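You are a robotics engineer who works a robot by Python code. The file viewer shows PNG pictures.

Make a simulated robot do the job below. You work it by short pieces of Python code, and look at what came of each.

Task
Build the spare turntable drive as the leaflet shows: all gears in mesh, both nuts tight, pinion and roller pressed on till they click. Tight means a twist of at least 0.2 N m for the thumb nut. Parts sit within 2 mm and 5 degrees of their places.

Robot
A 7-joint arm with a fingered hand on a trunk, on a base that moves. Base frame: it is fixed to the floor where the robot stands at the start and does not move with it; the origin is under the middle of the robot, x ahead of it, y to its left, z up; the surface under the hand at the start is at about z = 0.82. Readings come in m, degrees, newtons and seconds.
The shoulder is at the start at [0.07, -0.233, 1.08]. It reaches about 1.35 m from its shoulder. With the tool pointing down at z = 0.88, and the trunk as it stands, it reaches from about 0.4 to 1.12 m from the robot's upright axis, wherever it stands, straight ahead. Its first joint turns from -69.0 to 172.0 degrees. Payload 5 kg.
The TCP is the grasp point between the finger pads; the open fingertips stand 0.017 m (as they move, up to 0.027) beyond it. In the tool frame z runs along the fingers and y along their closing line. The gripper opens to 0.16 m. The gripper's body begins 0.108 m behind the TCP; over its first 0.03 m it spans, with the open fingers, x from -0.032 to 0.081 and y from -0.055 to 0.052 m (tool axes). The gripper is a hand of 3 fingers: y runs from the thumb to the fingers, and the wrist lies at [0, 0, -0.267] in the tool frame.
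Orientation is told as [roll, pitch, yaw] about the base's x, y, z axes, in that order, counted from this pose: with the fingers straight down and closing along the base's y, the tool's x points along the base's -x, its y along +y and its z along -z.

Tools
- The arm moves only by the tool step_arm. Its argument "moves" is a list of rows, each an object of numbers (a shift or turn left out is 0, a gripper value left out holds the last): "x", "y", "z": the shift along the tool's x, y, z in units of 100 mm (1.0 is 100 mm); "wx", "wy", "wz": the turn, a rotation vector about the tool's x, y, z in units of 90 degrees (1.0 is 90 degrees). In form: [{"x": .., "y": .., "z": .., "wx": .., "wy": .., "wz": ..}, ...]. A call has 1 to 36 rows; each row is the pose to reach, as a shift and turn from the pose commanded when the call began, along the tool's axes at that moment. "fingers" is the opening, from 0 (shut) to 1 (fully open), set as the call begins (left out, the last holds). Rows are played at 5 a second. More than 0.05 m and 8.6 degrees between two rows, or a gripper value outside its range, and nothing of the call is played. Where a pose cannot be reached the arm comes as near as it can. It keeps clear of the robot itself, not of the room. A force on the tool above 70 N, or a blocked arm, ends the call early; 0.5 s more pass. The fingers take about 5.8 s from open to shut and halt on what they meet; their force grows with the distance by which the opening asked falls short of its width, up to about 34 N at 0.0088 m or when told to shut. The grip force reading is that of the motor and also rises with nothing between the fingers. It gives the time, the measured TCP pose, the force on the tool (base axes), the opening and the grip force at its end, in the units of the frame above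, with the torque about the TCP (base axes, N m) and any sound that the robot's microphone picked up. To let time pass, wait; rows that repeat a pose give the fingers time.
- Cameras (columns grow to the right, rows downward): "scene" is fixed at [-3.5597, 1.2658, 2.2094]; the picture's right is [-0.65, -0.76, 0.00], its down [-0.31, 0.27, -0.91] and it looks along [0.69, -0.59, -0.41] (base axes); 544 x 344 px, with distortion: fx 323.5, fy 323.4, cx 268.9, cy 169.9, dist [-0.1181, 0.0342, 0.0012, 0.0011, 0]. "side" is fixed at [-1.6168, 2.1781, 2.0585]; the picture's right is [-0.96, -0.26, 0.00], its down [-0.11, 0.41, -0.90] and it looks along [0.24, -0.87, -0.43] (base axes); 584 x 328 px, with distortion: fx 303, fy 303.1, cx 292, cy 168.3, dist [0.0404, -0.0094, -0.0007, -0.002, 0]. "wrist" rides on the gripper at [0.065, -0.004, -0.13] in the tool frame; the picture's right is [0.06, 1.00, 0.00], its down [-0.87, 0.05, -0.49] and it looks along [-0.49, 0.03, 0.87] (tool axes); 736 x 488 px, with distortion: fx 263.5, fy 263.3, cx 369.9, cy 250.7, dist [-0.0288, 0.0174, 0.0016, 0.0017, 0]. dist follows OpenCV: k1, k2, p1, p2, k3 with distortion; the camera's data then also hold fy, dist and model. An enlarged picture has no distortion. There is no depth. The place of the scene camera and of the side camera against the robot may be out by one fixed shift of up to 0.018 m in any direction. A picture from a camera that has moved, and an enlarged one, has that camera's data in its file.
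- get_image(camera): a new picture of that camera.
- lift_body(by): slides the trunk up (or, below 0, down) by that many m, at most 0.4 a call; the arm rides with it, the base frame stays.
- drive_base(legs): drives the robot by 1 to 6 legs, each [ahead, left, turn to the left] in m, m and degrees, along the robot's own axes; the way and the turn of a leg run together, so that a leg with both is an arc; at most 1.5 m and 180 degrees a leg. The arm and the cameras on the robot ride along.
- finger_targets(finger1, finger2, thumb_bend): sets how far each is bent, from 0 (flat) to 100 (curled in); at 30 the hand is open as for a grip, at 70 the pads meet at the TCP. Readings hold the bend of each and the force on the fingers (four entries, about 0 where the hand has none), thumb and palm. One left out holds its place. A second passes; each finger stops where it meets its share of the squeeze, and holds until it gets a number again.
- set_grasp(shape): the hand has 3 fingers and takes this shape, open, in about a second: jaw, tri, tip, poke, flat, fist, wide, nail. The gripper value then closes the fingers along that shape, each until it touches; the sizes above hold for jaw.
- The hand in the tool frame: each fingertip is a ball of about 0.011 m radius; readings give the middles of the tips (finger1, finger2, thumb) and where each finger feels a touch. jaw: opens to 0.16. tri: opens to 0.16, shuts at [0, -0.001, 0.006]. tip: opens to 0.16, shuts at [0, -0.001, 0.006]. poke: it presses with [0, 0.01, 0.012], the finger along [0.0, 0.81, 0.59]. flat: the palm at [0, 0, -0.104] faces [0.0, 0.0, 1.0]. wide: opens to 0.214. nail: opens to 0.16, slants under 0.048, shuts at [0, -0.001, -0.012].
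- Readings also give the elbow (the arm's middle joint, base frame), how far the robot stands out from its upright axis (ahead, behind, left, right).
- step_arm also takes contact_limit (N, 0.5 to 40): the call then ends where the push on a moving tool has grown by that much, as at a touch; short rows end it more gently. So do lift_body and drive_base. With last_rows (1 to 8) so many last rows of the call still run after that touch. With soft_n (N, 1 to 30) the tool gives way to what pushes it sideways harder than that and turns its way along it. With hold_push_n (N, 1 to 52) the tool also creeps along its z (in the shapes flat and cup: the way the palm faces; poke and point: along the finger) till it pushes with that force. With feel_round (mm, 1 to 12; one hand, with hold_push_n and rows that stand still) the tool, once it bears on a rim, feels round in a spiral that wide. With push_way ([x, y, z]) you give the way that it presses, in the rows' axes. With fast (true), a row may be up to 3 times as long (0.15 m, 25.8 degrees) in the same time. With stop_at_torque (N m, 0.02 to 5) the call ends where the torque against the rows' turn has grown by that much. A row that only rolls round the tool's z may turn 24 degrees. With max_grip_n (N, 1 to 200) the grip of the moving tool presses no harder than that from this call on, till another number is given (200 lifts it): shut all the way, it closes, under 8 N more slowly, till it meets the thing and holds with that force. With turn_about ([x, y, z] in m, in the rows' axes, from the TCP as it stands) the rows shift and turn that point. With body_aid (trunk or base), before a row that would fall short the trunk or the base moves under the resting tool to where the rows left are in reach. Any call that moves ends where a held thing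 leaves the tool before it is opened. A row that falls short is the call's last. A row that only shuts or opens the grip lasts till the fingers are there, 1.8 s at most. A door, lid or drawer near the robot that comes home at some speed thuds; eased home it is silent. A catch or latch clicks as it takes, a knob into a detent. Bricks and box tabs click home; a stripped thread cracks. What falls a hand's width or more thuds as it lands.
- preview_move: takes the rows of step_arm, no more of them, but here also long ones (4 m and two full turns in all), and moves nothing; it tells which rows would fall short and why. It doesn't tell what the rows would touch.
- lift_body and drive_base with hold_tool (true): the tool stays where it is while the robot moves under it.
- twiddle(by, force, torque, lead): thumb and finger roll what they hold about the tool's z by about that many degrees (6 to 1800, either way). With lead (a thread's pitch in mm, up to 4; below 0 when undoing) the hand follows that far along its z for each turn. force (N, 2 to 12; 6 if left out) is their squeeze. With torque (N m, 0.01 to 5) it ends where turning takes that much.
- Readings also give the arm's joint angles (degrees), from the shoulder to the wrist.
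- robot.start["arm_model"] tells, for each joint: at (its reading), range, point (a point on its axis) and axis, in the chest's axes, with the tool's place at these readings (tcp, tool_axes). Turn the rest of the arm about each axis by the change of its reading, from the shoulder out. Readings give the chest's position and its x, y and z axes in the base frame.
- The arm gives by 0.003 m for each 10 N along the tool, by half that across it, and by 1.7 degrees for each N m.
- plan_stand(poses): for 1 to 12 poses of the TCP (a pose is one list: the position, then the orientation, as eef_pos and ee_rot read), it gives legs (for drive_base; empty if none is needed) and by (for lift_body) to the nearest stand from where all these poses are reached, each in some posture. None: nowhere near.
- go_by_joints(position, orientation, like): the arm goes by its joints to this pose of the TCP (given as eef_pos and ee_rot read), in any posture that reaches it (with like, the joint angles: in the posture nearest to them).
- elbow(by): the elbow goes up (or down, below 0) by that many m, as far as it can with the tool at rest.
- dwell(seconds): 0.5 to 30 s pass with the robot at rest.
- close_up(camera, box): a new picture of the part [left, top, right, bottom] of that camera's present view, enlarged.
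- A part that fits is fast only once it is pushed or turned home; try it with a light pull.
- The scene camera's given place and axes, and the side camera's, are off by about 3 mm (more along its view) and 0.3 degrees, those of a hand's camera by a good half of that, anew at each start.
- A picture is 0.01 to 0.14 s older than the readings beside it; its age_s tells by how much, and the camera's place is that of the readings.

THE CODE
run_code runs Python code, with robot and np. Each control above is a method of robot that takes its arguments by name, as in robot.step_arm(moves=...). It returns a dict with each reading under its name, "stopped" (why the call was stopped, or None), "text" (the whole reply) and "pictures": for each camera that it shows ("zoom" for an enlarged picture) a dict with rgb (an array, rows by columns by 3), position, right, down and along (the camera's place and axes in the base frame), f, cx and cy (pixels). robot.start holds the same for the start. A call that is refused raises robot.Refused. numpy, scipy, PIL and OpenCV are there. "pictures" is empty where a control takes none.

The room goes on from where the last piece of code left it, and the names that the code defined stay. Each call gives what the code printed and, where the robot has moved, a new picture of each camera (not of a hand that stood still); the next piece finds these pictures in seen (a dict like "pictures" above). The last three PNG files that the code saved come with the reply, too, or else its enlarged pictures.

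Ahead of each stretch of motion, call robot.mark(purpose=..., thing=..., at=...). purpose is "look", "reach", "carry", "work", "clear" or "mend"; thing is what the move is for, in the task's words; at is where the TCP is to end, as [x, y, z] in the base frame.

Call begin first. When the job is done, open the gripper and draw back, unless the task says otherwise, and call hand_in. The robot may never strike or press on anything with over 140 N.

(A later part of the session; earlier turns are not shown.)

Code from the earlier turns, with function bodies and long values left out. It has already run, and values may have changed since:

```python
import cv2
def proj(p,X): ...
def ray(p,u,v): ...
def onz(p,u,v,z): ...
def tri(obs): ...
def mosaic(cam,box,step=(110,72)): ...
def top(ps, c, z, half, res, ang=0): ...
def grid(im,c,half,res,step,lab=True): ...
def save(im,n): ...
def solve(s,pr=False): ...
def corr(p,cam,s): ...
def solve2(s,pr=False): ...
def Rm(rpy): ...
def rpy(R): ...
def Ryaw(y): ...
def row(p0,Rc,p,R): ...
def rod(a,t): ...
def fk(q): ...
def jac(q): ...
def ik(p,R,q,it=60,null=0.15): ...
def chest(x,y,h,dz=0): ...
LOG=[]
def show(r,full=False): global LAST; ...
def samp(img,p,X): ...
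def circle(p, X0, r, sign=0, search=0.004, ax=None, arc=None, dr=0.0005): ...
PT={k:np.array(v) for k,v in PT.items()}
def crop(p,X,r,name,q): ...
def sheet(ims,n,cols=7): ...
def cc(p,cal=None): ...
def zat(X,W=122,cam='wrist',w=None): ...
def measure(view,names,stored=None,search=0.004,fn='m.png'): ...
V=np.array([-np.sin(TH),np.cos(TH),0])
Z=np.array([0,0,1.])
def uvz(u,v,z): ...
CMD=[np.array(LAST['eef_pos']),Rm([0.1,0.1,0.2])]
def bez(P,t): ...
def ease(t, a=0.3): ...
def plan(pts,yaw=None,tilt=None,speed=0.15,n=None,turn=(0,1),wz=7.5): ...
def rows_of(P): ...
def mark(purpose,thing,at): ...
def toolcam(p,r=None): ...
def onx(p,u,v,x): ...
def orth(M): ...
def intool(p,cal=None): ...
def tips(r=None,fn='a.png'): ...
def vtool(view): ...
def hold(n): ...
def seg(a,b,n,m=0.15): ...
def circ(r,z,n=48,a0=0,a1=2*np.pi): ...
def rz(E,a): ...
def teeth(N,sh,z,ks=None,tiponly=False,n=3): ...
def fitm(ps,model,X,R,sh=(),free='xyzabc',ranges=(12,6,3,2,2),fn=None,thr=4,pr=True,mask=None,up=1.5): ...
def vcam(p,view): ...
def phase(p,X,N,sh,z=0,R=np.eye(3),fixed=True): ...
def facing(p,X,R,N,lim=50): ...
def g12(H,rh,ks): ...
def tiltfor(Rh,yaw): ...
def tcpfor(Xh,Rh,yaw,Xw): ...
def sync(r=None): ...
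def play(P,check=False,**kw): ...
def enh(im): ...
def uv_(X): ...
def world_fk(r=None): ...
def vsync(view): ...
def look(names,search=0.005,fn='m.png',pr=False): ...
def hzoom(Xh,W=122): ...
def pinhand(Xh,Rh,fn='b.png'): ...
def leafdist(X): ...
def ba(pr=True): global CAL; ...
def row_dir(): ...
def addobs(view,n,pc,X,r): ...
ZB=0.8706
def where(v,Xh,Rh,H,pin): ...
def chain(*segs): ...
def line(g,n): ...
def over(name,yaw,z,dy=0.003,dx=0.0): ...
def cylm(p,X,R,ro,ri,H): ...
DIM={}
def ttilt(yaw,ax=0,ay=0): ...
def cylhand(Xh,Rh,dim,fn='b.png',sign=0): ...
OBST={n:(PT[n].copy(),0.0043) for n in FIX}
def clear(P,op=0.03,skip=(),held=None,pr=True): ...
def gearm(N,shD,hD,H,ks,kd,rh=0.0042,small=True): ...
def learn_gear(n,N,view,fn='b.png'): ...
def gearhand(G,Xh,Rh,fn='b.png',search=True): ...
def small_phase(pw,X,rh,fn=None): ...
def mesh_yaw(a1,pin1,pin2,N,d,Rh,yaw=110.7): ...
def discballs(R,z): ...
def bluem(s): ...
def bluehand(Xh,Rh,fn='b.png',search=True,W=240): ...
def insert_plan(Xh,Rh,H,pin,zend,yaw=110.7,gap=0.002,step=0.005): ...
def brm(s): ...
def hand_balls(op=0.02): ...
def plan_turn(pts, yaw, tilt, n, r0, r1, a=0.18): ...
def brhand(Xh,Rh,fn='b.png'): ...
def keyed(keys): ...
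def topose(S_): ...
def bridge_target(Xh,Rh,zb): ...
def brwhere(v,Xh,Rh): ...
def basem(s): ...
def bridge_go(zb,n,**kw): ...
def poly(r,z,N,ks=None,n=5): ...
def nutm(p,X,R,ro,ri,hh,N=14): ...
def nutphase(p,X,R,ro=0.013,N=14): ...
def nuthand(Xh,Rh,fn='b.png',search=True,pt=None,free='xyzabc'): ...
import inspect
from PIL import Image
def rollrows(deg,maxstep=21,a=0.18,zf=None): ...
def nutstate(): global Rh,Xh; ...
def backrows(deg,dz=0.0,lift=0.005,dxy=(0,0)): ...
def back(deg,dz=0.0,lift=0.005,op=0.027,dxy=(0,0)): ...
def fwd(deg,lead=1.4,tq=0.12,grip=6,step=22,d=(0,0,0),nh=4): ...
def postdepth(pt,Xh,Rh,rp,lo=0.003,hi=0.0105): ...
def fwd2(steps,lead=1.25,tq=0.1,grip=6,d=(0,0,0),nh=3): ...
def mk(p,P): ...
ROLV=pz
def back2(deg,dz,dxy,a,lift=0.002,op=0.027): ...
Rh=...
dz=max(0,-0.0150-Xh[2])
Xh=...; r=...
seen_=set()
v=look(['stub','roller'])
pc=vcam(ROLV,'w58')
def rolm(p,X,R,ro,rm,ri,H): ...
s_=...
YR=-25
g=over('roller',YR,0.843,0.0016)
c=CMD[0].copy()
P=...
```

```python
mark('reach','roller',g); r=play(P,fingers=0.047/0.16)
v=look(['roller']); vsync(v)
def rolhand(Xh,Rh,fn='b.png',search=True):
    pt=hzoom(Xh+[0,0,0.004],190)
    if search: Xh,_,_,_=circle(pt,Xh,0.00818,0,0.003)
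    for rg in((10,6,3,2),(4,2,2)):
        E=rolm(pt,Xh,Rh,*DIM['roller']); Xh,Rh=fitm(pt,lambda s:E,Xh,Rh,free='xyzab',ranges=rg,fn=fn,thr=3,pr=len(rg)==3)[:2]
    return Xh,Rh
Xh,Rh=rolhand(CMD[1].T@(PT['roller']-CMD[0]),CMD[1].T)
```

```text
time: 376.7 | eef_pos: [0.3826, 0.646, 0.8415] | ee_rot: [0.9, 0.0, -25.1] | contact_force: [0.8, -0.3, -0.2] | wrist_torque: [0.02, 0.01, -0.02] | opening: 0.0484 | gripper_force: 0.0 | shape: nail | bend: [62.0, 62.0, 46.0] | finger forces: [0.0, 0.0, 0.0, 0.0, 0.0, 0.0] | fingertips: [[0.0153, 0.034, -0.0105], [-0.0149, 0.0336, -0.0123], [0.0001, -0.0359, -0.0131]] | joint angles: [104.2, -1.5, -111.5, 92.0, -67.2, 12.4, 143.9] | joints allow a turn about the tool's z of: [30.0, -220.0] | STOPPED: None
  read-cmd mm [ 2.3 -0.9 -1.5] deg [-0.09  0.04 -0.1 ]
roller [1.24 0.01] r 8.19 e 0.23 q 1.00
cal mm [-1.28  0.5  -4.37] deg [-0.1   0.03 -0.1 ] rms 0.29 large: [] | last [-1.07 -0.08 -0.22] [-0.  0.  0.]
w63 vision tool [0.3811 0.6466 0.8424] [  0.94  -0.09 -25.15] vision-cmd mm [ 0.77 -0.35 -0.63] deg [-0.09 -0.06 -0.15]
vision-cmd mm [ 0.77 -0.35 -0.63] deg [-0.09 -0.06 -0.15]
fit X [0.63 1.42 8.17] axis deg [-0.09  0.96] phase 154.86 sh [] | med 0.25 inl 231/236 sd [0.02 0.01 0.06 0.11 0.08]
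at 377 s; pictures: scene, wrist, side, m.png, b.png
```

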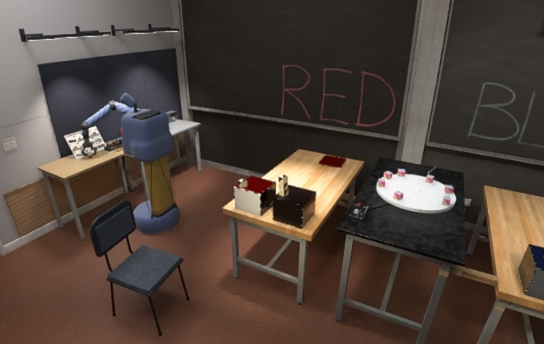

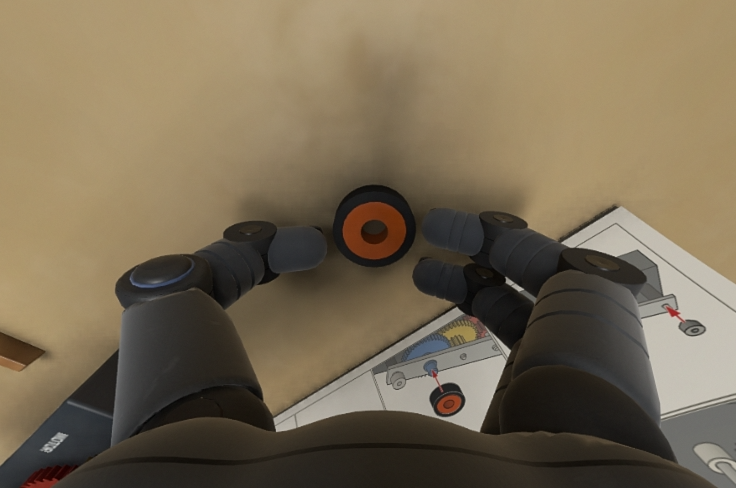

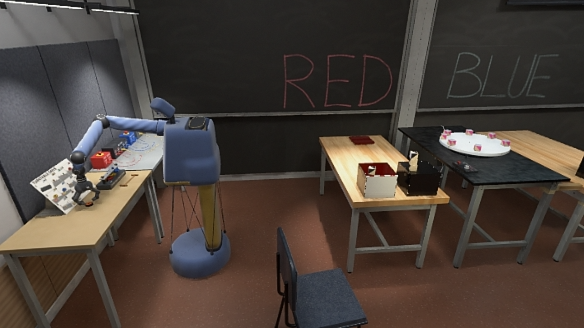

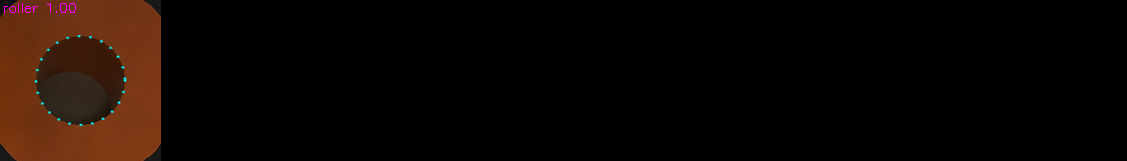

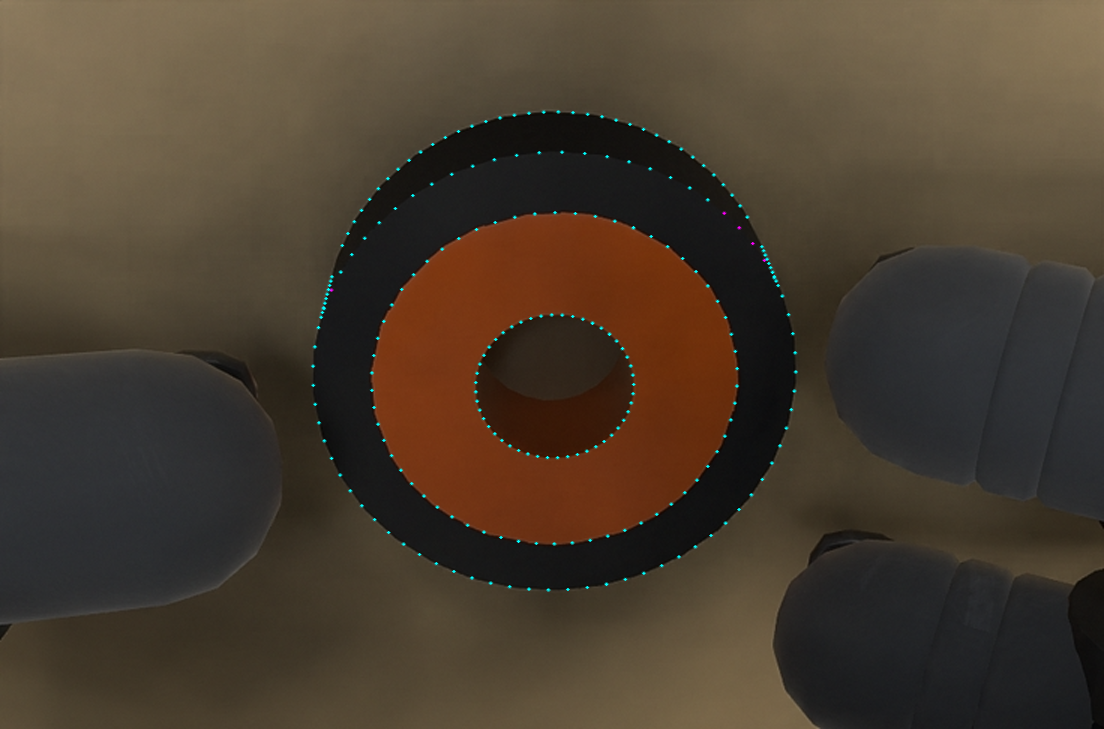

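```python
pt=hzoom(np.array([0,0.0016,-0.0125]),170); im=cv2.resize((255*(pt['rgb']/255.)**0.6).astype(np.uint8),None,fx=2,fy=2,interpolation=cv2.INTER_CUBIC)
E=circ(0.025,0,240)[:,:3]+[0,0.0016,-0.0125]
for a_ in (proj(pt,E)+.5)*2-.5: cv2.circle(im,(int(a_[0]),int(a_[1])),1,(0,255,255),-1)
Image.fromarray(im).save('a.png')
```

```text
at 377 s; pictures: a.png
```

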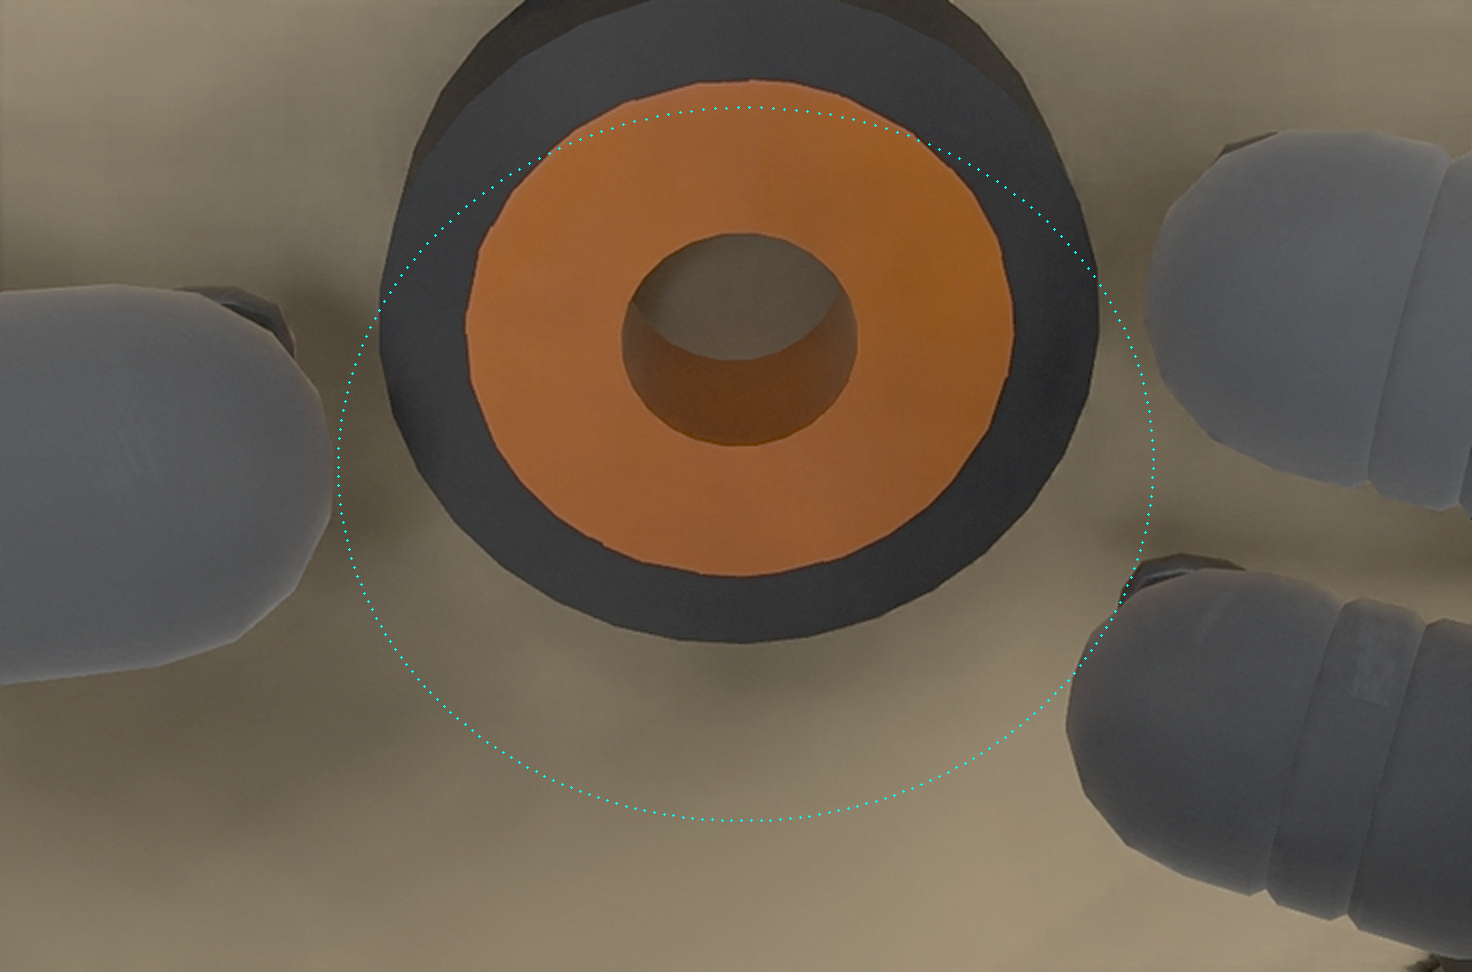

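```python
T=CMD[0]+CMD[1]@Xh; g=T-CMD[1]@[0.0002,0.0016,-0.0144]
P=chain(lambda:line(g+0.018*Z,1),lambda:line(g+0.003*Z,3),lambda:line(g,1))
mark('reach','roller',g); r=play(P,check=True,contact_limit=4)
Xh,Rh=rolhand(CMD[1].T@(T-CMD[0]),Rh)
if Xh[2]<-0.0125 and abs(Xh[0])<0.002 and abs(Xh[1]-0.0016)<0.002:
    r=play(hold(6),fingers=0,max_grip_n=6,hold_push_n=2); Xh,Rh=rolhand(Xh,Rh)
```

```text
time: 378.2 | eef_pos: [0.3812, 0.646, 0.8189] | ee_rot: [0.9, 0.0, -25.1] | contact_force: [1.1, -0.1, 0.7] | wrist_torque: [0.0, -0.01, 0.01] | opening: 0.0484 | gripper_force: 0.1 | shape: nail | bend: [62.0, 62.0, 46.0] | finger forces: [0.1, 0.0, 0.0, 0.0, 0.4, 0.0] | fingertips: [[0.0153, 0.034, -0.0105], [-0.0149, 0.0336, -0.0123], [0.0001, -0.0359, -0.0131]] | touch: [-, -, [-0.0001, -0.0364, -0.0015]] | joint angles: [102.5, -1.7, -112.2, 91.5, -66.7, 10.9, 143.7] | joints allow a turn about the tool's z of: [30.0, -220.0] | STOPPED: None
  read-cmd mm [ 0.4 -0.9 -0.9] deg [0.   0.1  0.05]
fit X [  0.21   2.1  -14.25] axis deg [-0.12  0.93] phase 154.86 sh [] | med 0.25 inl 231/236 sd [0.02 0.01 0.05 0.1  0.07]
time: 380.5 | eef_pos: [0.3812, 0.646, 0.8188] | ee_rot: [1.0, 0.0, -25.1] | contact_force: [0.8, -0.6, 1.4] | mean force: [0.07, 0.2, 2.11] | wrist_torque: [0.04, -0.01, 0.04] | opening: 0.0399 | gripper_force: 5.9 | shape: nail | bend: [64.0, 65.0, 50.0] | finger forces: [4.4, 2.2, 0.0, 0.0, 5.7, 0.0] | fingertips: [[0.0155, 0.0307, -0.01], [-0.0144, 0.0299, -0.012], [0.0, -0.0321, -0.0144]] | touch: [[0.0135, 0.0237, -0.0096], [-0.0101, 0.0231, -0.0123], [0.0003, -0.0221, -0.0132]] | joint angles: [102.4, -1.6, -112.2, 91.6, -66.6, 10.8, 143.7] | joints allow a turn about the tool's z of: [30.0, -220.0] | STOPPED: None
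  resync: planned end [0.3808 0.6469 0.8198]
fit X [  0.05   1.55 -15.08] axis deg [0.05 1.51] phase 154.86 sh [] | med 0.25 inl 207/236 sd [0.02 0.01 0.05 0.1  0.08]
at 381 s; pictures: scene, wrist, side, b.png
```

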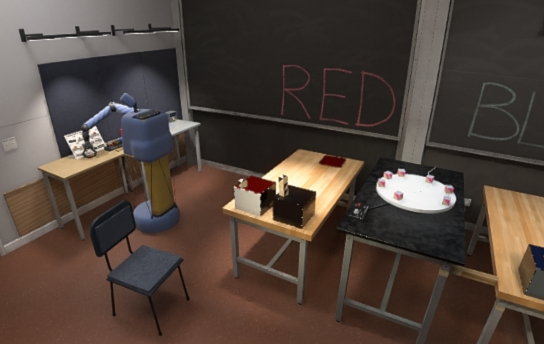

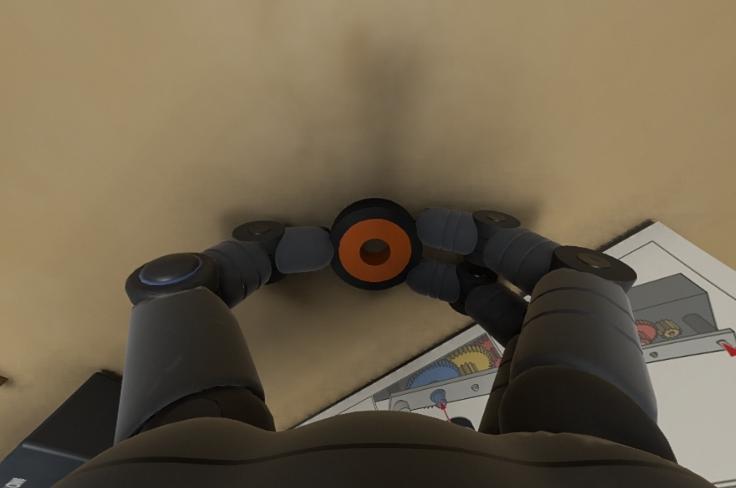

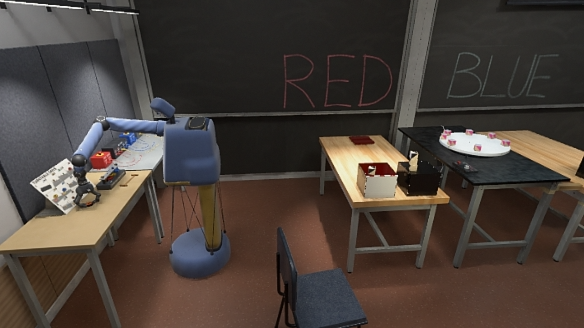

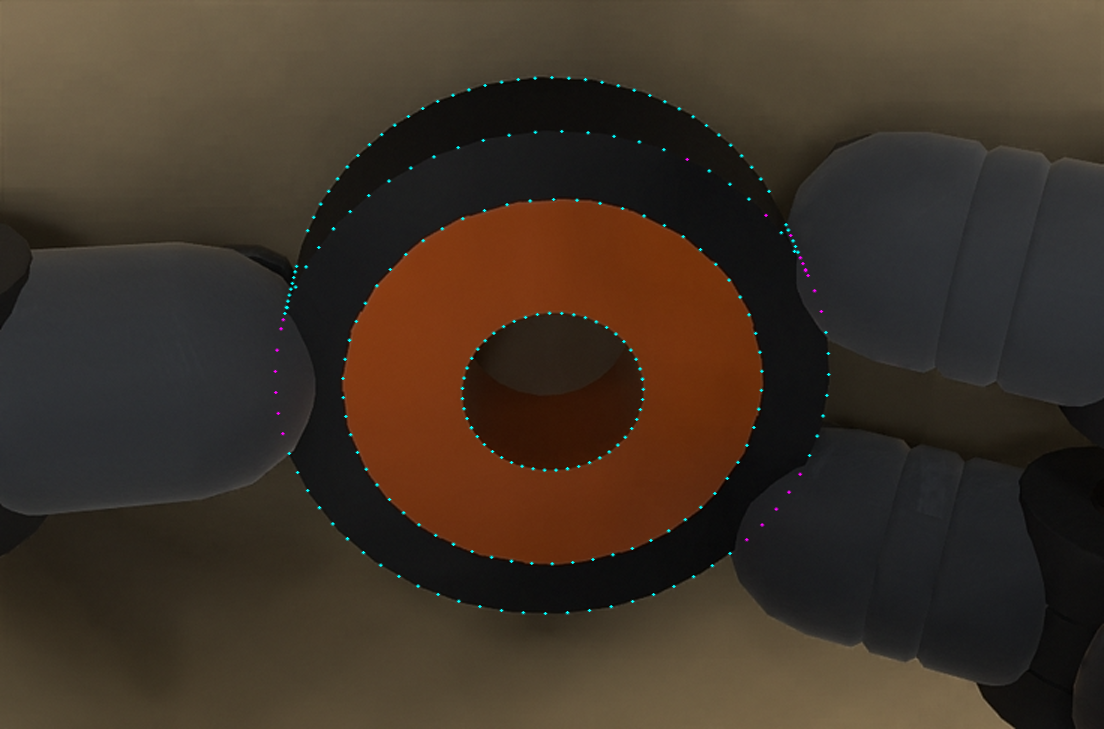

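```python
CMD[0]=T-CMD[1]@[0.0002,0.0021,-0.0148]; OBST.pop('roller',None)
g=CMD[0]+0.014*Z; mark('carry','roller',PT['stub']+0.02*Z); r=play(plan([g],n=3),check=True); Xh,Rh=rolhand(Xh,Rh)
```

```text
time: 382.1 | eef_pos: [0.3815, 0.646, 0.8328] | ee_rot: [1.0, 0.0, -25.1] | contact_force: [-0.4, -0.6, -0.4] | wrist_torque: [0.0, -0.01, 0.02] | opening: 0.0399 | gripper_force: 5.8 | shape: nail | bend: [64.0, 65.0, 50.0] | finger forces: [3.3, 2.1, 0.1, 0.1, 5.7, 0.0] | fingertips: [[0.0155, 0.0307, -0.01], [-0.0144, 0.0299, -0.012], [0.0007, -0.0319, -0.0136]] | touch: [[0.0114, 0.0229, -0.012], [-0.0099, 0.0235, -0.0119], [0.0012, -0.0215, -0.0128]] | joint angles: [103.2, -1.4, -111.4, 91.9, -67.4, 11.5, 143.7] | joints allow a turn about the tool's z of: [30.0, -220.0] | STOPPED: None
  read-cmd mm [ 0.9 -0.5 -0.6] deg [ 0. -0. -0.]
fit X [  0.06   1.58 -14.99] axis deg [0.5  1.72] phase 154.86 sh [] | med 0.25 inl 210/236 sd [0.02 0.01 0.05 0.1  0.07]
at 382 s; pictures: scene, wrist, side, b.png
```

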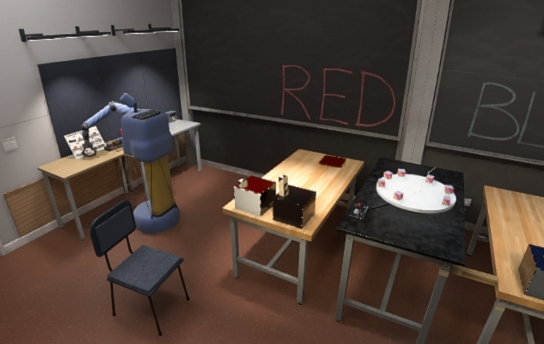

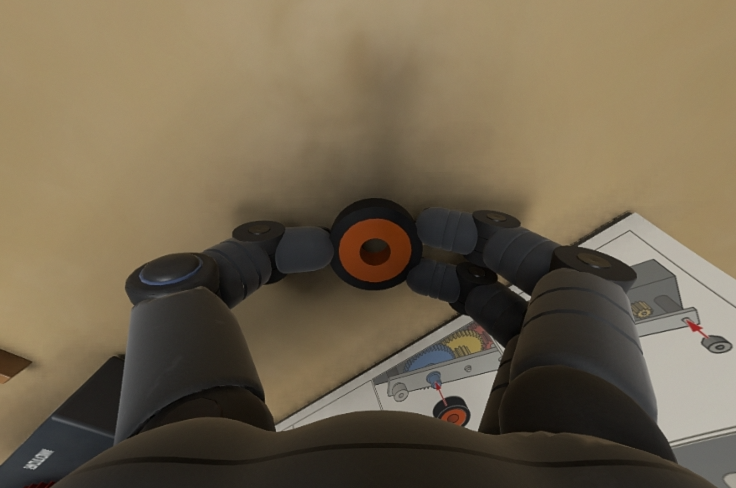

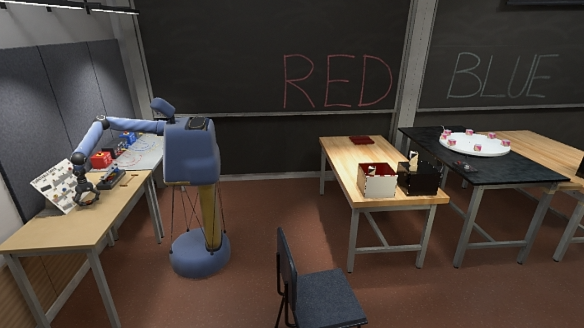

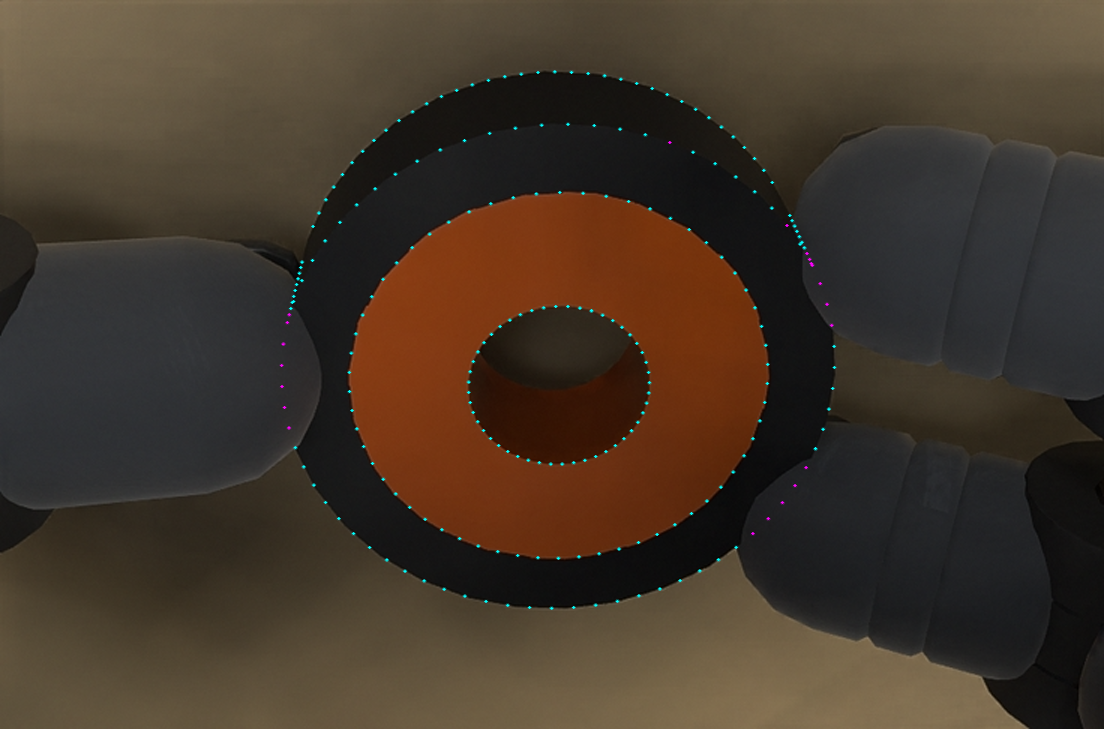

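```python
YS=-66
g,t=tcpfor(Xh,Rh,YS,PT['stub']+(0.014+0.012)*Z); c=CMD[0].copy()
P=plan_turn([c+0.10*Z,uvz(0.58,0.36,1.0),uvz(0.58,0.2,0.975),g+0.03*Z+0.02*V,g+0.025*Z,g],YS,t,24,2,22)
held=np.array([[Xh[0]+0.018*np.cos(a_),Xh[1]+0.018*np.sin(a_),-0.008,0.010] for a_ in np.arange(0,6.28,0.4)]); clear(P,0.04,held=held)
print([ (uv_(p[0])).round(3).tolist() for p in P])
t_=robot.preview_move(moves=rows_of(P))['text']; print(t_)
if 'every row' in t_ and clear(P[:-4],0.04,held=held)>0.015:
    mark('carry','roller',g); r=play(P); Xh,Rh=rolhand(Xh,Rh)
    v=look(['A1','A2']); where(v,Xh,Rh,0.014,'stub')
```

```text
max turn/row 2.483214285714311
clear mm [('blue', np.float64(9.7)), ('br19', np.float64(22.3)), ('br20', np.float64(22.3)), ('br18', np.float64(22.3))]
[[0.583, 0.472, 0.834], [0.583, 0.472, 0.838], [0.583, 0.471, 0.847], [0.583, 0.468, 0.861], [0.583, 0.461, 0.881], [0.582, 0.446, 0.902], [0.582, 0.424, 0.922], [0.582, 0.398, 0.938], [0.581, 0.37, 0.949], [0.581, 0.341, 0.958], [0.581, 0.311, 0.964], [0.58, 0.281, 0.969], [0.58, 0.251, 0.971], [0.58, 0.221, 0.973], [0.579, 0.19, 0.974], [0.579, 0.16, 0.973], [0.579, 0.13, 0.972], [0.578, 0.1, 0.97], [0.578, 0.074, 0.967], [0.578, 0.054, 0.962], [0.578, 0.041, 0.956], [0.578, 0.036, 0.948], [0.578, 0.036, 0.944], [0.578, 0.036, 0.943]]
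every row is in reach
fingertips at the last pose, as now bent (base frame): [[0.551, 0.262, 0.955], [0.562, 0.234, 0.956], [0.5, 0.223, 0.955]]
clear mm [('blue', np.float64(27.4)), ('nutA', np.float64(34.5)), ('P1', np.float64(39.3)), ('A2', np.float64(40.2))]
time: 387.5 | eef_pos: [0.5286, 0.2358, 0.9441] | ee_rot: [1.7, 0.4, -66.0] | contact_force: [-0.3, 0.2, -0.8] | wrist_torque: [0.02, -0.01, 0.0] | opening: 0.0399 | gripper_force: 6.1 | shape: nail | bend: [64.0, 65.0, 50.0] | finger forces: [3.5, 2.0, 0.0, 0.1, 5.7, 0.1] | fingertips: [[0.0161, 0.0311, -0.0121], [-0.0144, 0.0299, -0.012], [0.0007, -0.0319, -0.0136]] | touch: [[0.0121, 0.0225, -0.0123], [-0.0097, 0.0227, -0.0124], [0.0008, -0.0215, -0.0121]] | joint angles: [117.2, 43.1, -116.0, 122.1, -73.3, 11.0, 167.7] | joints allow a turn about the tool's z of: [0.0, -340.0] | STOPPED: None
  read-cmd mm [ 0.2 -0.2  0.7] deg [-0.1  -0.02 -0.01]
fit X [  0.02   1.47 -15.09] axis deg [-0.68  1.01] phase 154.85 sh [] | med 0.25 inl 205/236 sd [0.03 0.01 0.05 0.1  0.08]
A1 [ 1.87 -1.87] r 2.81 e 0.13 q 1.00
A2 [ 1.96 -1.87] r 2.79 e 0.14 q 1.00
cal mm [-1.28  0.5  -4.37] deg [-0.1   0.03 -0.1 ] rms 0.29 large: [] | last [-1.97  1.8  -0.14] [ 0.02  0.01 -0.08]
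w64 vision tool [0.5283 0.2365 0.9438] [  1.85   0.33 -66.03] vision-cmd mm [-0.11  0.43  0.42] deg [-0.1  -0.19 -0.04]
bottom-pin top (u,v,z) mm [ 0.07  0.74 12.52] lean deg [-0.78 -1.06] bottom over base 74.34
at 388 s; pictures: scene, wrist, side, b.png, m.png
```

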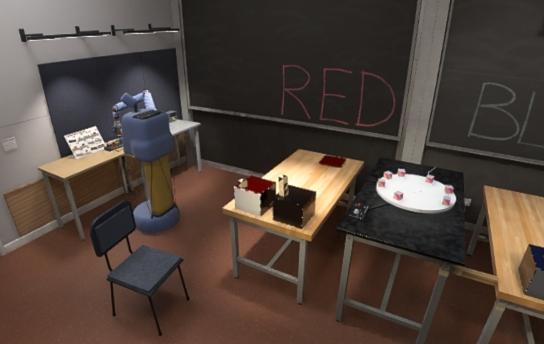

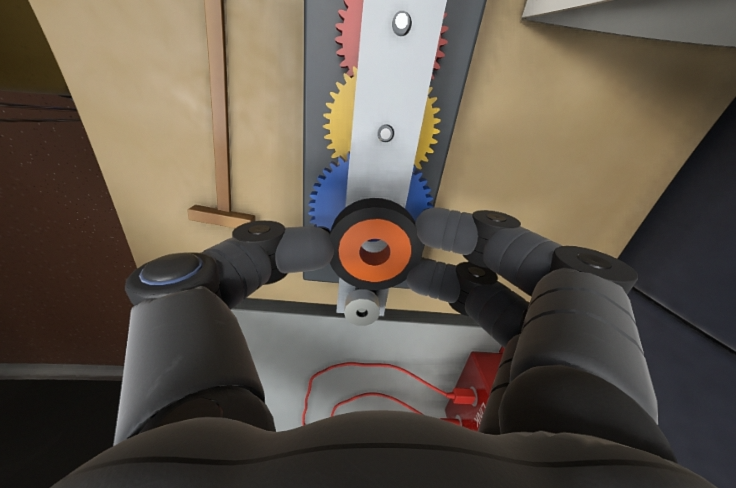

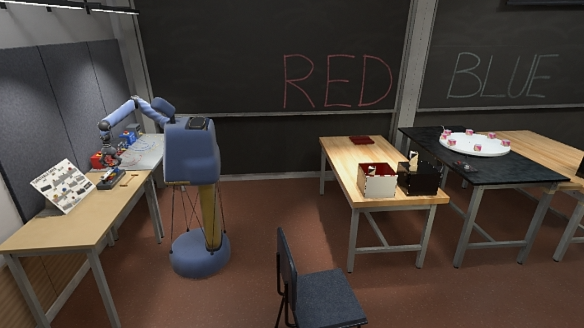

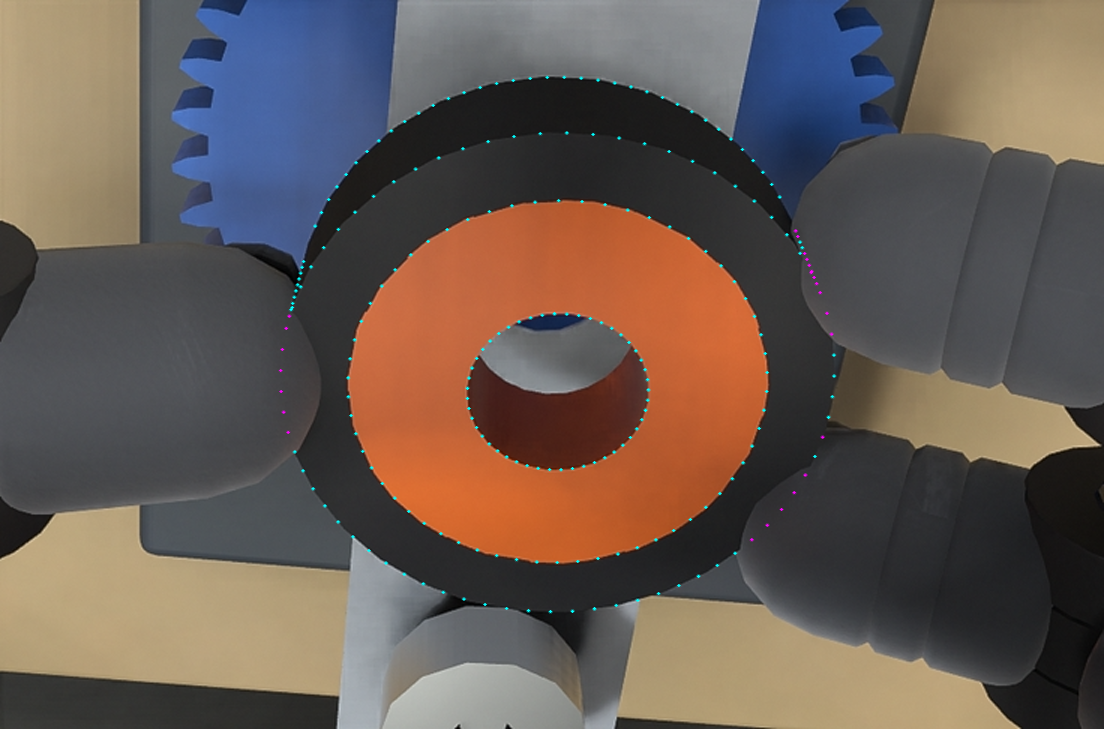

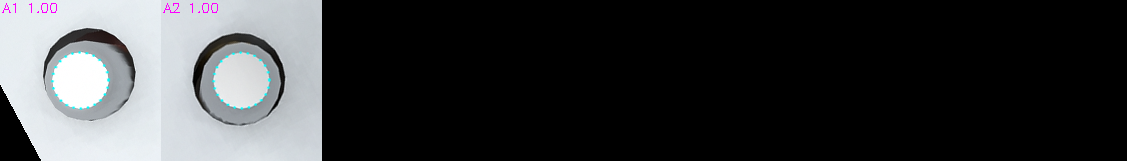

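```python
vsync(v)
g1,t=tcpfor(Xh,Rh,YS,PT['stub']+(0.014+0.002)*Z); g2=g1-0.0135*Z
P=chain(lambda:plan([g1*[1,1,0]+(g1[2]*.3+CMD[0][2]*.7)*Z,g1],yaw=YS,tilt=t,n=4),lambda:line(g1-0.006*Z,4),lambda:line(g2,5))
mark('carry','roller',g2); r=play(P,check=True,contact_limit=3.5)
Xh,Rh=rolhand(Xh,Rh); v=look(['A2']); where(v,Xh,Rh,0.014,'stub')
```

```text
vision-cmd mm [-0.11  0.43  0.42] deg [-0.1  -0.19 -0.04]
time: 390.5 | eef_pos: [0.5292, 0.2349, 0.9198] | ee_rot: [0.6, -0.5, -65.9] | contact_force: [1.3, -0.1, 0.9] | wrist_torque: [0.01, 0.01, -0.01] | opening: 0.0397 | gripper_force: 5.7 | shape: nail | bend: [64.0, 65.0, 50.0] | finger forces: [4.0, 2.1, 0.0, 0.0, 5.6, 0.0] | fingertips: [[0.0161, 0.0311, -0.0121], [-0.0144, 0.0299, -0.012], [0.0007, -0.0319, -0.0136]] | touch: [[0.0118, 0.0239, -0.0114], [-0.0102, 0.0235, -0.012], [0.0007, -0.0219, -0.0126]] | joint angles: [115.1, 42.3, -116.6, 121.2, -73.3, 10.0, 167.3] | joints allow a turn about the tool's z of: [0.0, -340.0] | STOPPED: None
  read-cmd mm [ 0.7 -0.8 -0. ] deg [-0.    0.45  0.1 ]
fit X [  0.05   1.53 -15.23] axis deg [-0.73  0.8 ] phase 154.85 sh [] | med 0.25 inl 207/236 sd [0.02 0.01 0.05 0.1  0.08]
A2 [ 0.99 -2.15] r 2.76 e 0.13 q 1.00
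cal mm [-1.28  0.5  -4.37] deg [-0.1   0.03 -0.1 ] rms 0.29 large: [] | last [-0.97  2.11  0.03] [0. 0. 0.]
w65 vision tool [0.5284 0.2351 0.9199] [  0.6   -0.59 -65.99] vision-cmd mm [-0.12 -0.62  0.07] deg [-0.09  0.42  0.01]
bottom-pin top (u,v,z) mm [ -0.22  -0.46 -11.29] lean deg [ 0.21 -0.13] bottom over base 50.53
at 390 s; pictures: scene, wrist, side, b.png, m.png
```

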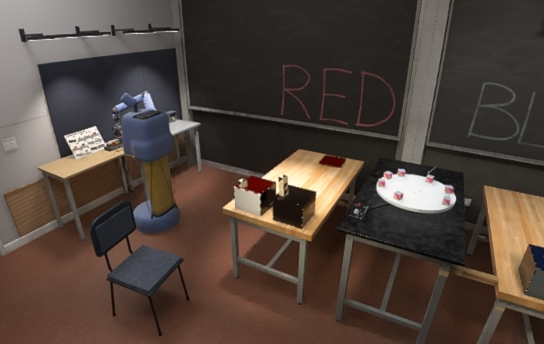

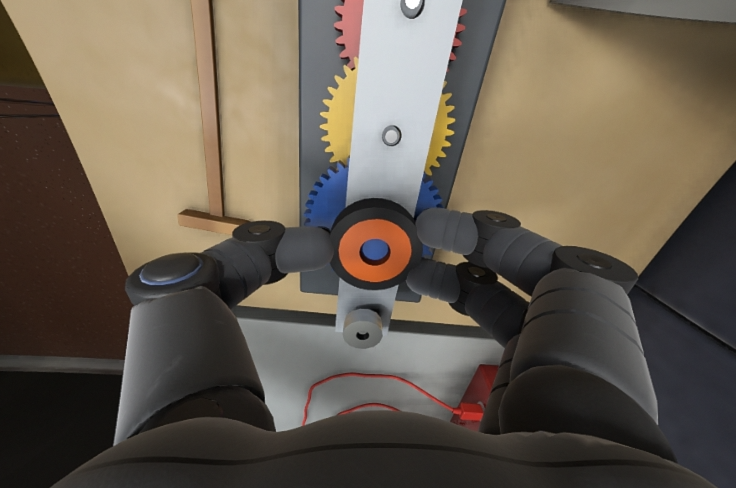

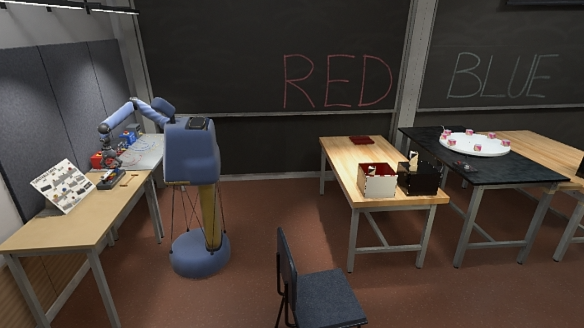

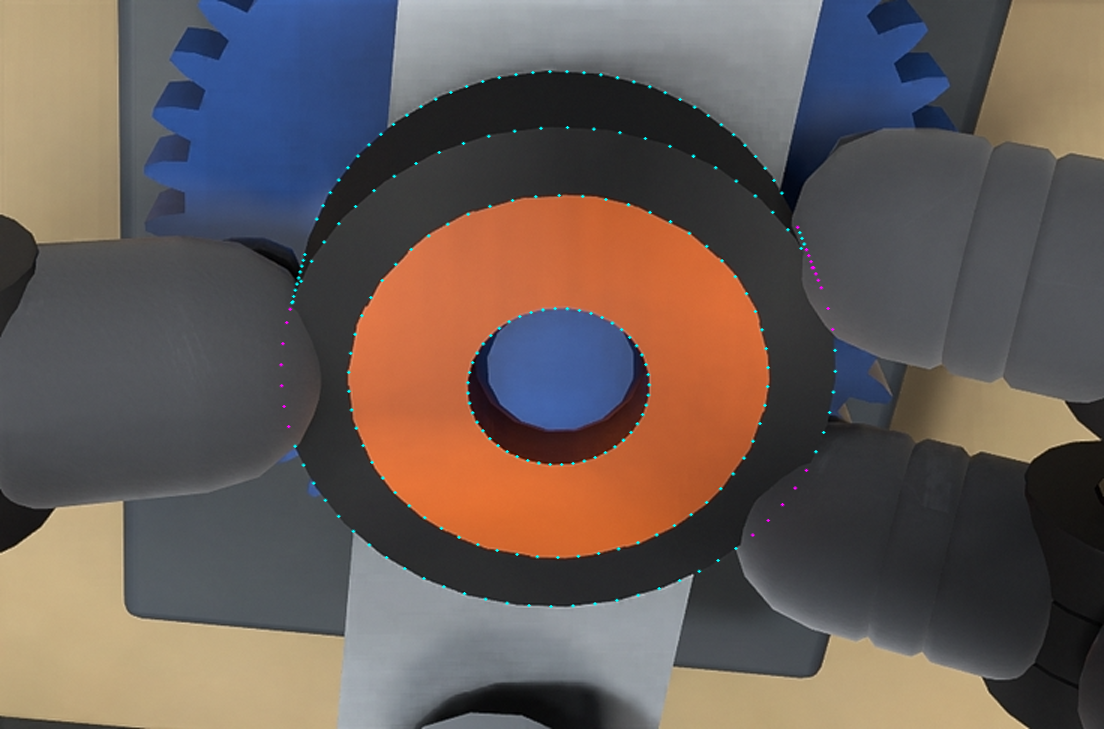

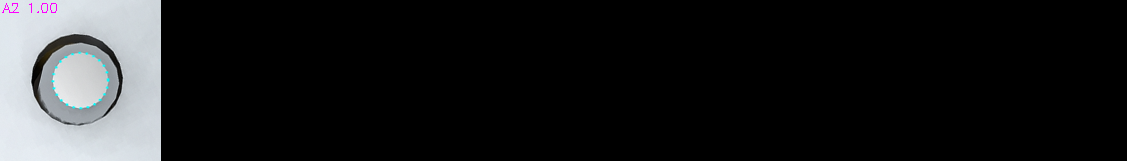

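```python
vsync(v); c0=CMD[0].copy(); g=c0-0.0052*Z+0.0003*V
mark('work','roller',g)
r=play(chain(lambda:line(g,6),lambda:hold(2)),check=True,fingers=0,max_grip_n=16)
Xh,Rh=rolhand(Xh,Rh); v=look(['A2']); where(v,Xh,Rh,0.014,'stub')
```

```text
vision-cmd mm [-0.12 -0.62  0.07] deg [-0.09  0.42  0.01]
time: 392.3 | eef_pos: [0.5285, 0.2343, 0.9178] | ee_rot: [0.7, -0.5, -65.9] | contact_force: [0.5, -0.5, 9.0] | mean force: [-0.6, -0.71, 9.48] | wrist_torque: [-0.04, -0.06, -0.01] | opening: 0.0397 | gripper_force: 16.1 | shape: nail | bend: [64.0, 65.0, 51.0] | finger forces: [8.1, 8.8, 0.1, 0.0, 15.2, 0.0] | fingertips: [[0.0161, 0.0311, -0.0121], [-0.0147, 0.03, -0.013], [-0.0001, -0.0309, -0.0137]] | touch: [[0.0121, 0.0224, -0.0118], [-0.0086, 0.0229, -0.0064], [0.002, -0.0219, -0.0107]] | joint angles: [114.8, 42.3, -116.6, 121.1, -73.2, 9.7, 167.3] | joints allow a turn about the tool's z of: [0.0, -340.0] | heard: snap | STOPPED: None
  read-cmd mm [ 0.2 -1.1  3.1] deg [ 0.13 -0.06  0.09]
fit X [  0.29   1.85 -16.08] axis deg [-0.56  1.06] phase 154.85 sh [] | med 0.25 inl 210/236 sd [0.02 0.01 0.05 0.1  0.07]
A2 [ 1.38 -2.73] r 2.77 e 0.14 q 1.00
cal mm [-1.28  0.5  -4.37] deg [-0.1   0.03 -0.1 ] rms 0.29 large: [] | last [-1.34  2.68 -0.15] [-0.   -0.    0.01]
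w66 vision tool [0.5285 0.2355 0.9182] [  0.74  -0.59 -65.98] vision-cmd mm [0.22 0.14 3.53] deg [ 0.06 -0.12  0.01]
bottom-pin top (u,v,z) mm [  0.26   0.16 -12.12] lean deg [0.32 0.05] bottom over base 49.7
at 392 s; pictures: scene, wrist, side, b.png, m.png
```

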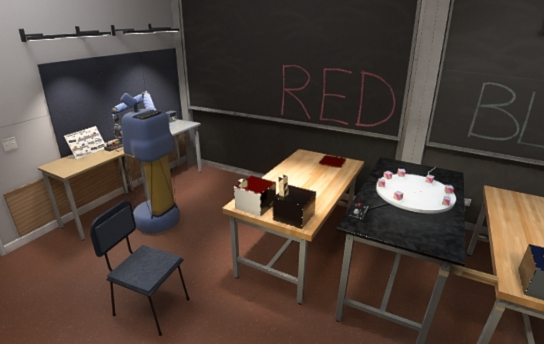

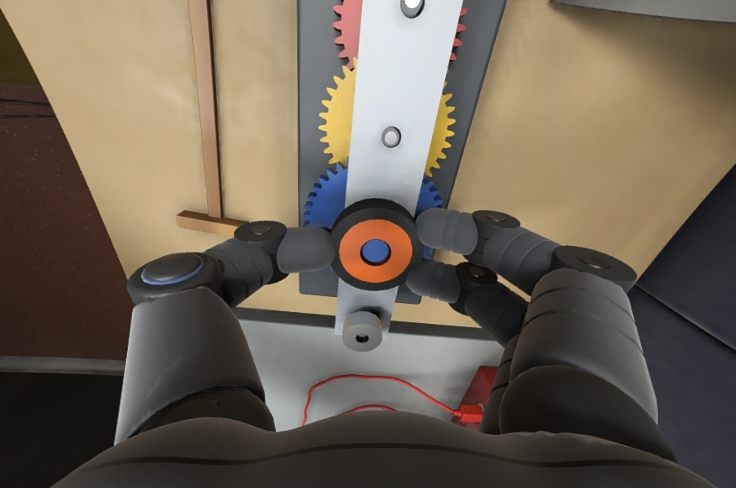

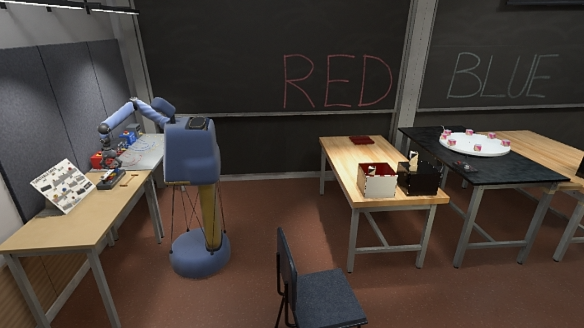

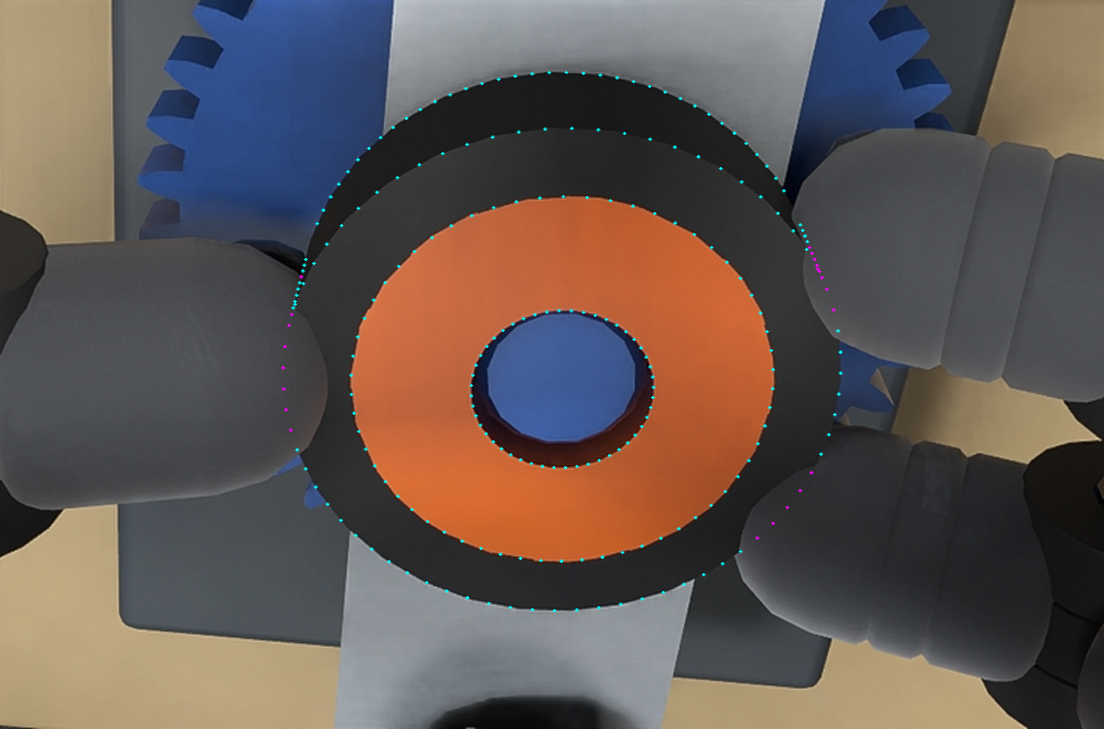

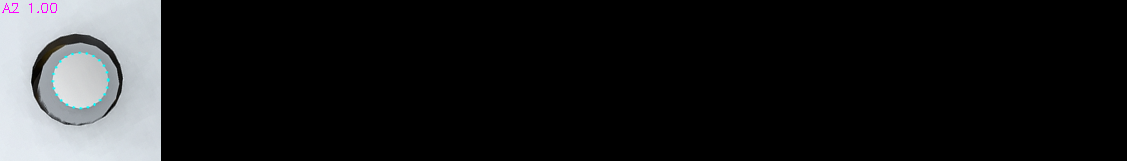

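```python
def stubdepth():
    pt=hzoom(Xh,122); E=circ(0.00674,0,60); X0=Xh-0.002*Rh[:,2]
    d=Rh.T@(pt['position']-Xh); a0=np.arctan2(d[1],d[0]); E=circ(0.00674,0,60,a0+0.9,a0+2*np.pi-0.9)
    X1=fitm(pt,lambda s:E,X0,Rh,free='yz',ranges=(6,4,2,2),pr=False,fn='a.png',thr=3)[0]
    print('stub top in roller frame mm',(Rh.T@(X1-Xh)*1000).round(2))
stubdepth()
cp=CMD[0].copy(); g=cp+0.0052*Z; mark('work','roller',g)
r=play(chain(lambda:line(g,4),lambda:hold(2)))
Xh,Rh=rolhand(Xh,Rh); stubdepth(); v=look(['A2']); where(v,Xh,Rh,0.014,'stub')
```

```text
stub top in roller frame mm [ 0.01  0.02 -2.17]
time: 393.5 | eef_pos: [0.5293, 0.2343, 0.9194] | ee_rot: [0.6, -0.5, -65.9] | contact_force: [0.2, 0.1, -2.2] | mean force: [-0.62, 0.51, -1.18] | wrist_torque: [0.0, 0.0, 0.0] | opening: 0.0393 | gripper_force: 16.4 | shape: nail | bend: [64.0, 65.0, 51.0] | finger forces: [7.5, 6.0, 0.0, 0.0, 13.1, 0.0] | fingertips: [[0.0161, 0.0311, -0.0121], [-0.0144, 0.0293, -0.0121], [-0.0001, -0.0305, -0.0127]] | touch: [[0.0134, 0.0224, -0.0121], [-0.0094, 0.023, -0.008], [0.0017, -0.0226, -0.013]] | joint angles: [115.0, 42.3, -116.4, 121.1, -73.4, 10.0, 167.3] | joints allow a turn about the tool's z of: [0.0, -340.0] | STOPPED: None
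  read-cmd mm [ 1.  -1.1 -0.5] deg [0.09 0.04 0.09]
fit X [  0.29   1.77 -15.3 ] axis deg [-0.75  0.78] phase 154.85 sh [] | med 0.25 inl 209/236 sd [0.02 0.01 0.05 0.1  0.07]
stub top in roller frame mm [ 0.01  0.02 -2.17]
A2 [ 0.03 -3.17] r 2.77 e 0.15 q 1.00
cal mm [-1.28  0.5  -4.37] deg [-0.1   0.03 -0.1 ] rms 0.29 large: [] | last [-0.04  3.11 -0.01] [ 0.   -0.   -0.01]
w67 vision tool [0.5288 0.2353 0.9193] [  0.67  -0.49 -66.04] vision-cmd mm [ 0.56 -0.12 -0.56] deg [ 0.12 -0.03 -0.05]
bottom-pin top (u,v,z) mm [  0.5   -0.11 -11.78] lean deg [ 0.12 -0.25] bottom over base 50.04
at 394 s; pictures: scene, wrist, side, b.png, a.png, m.png
```

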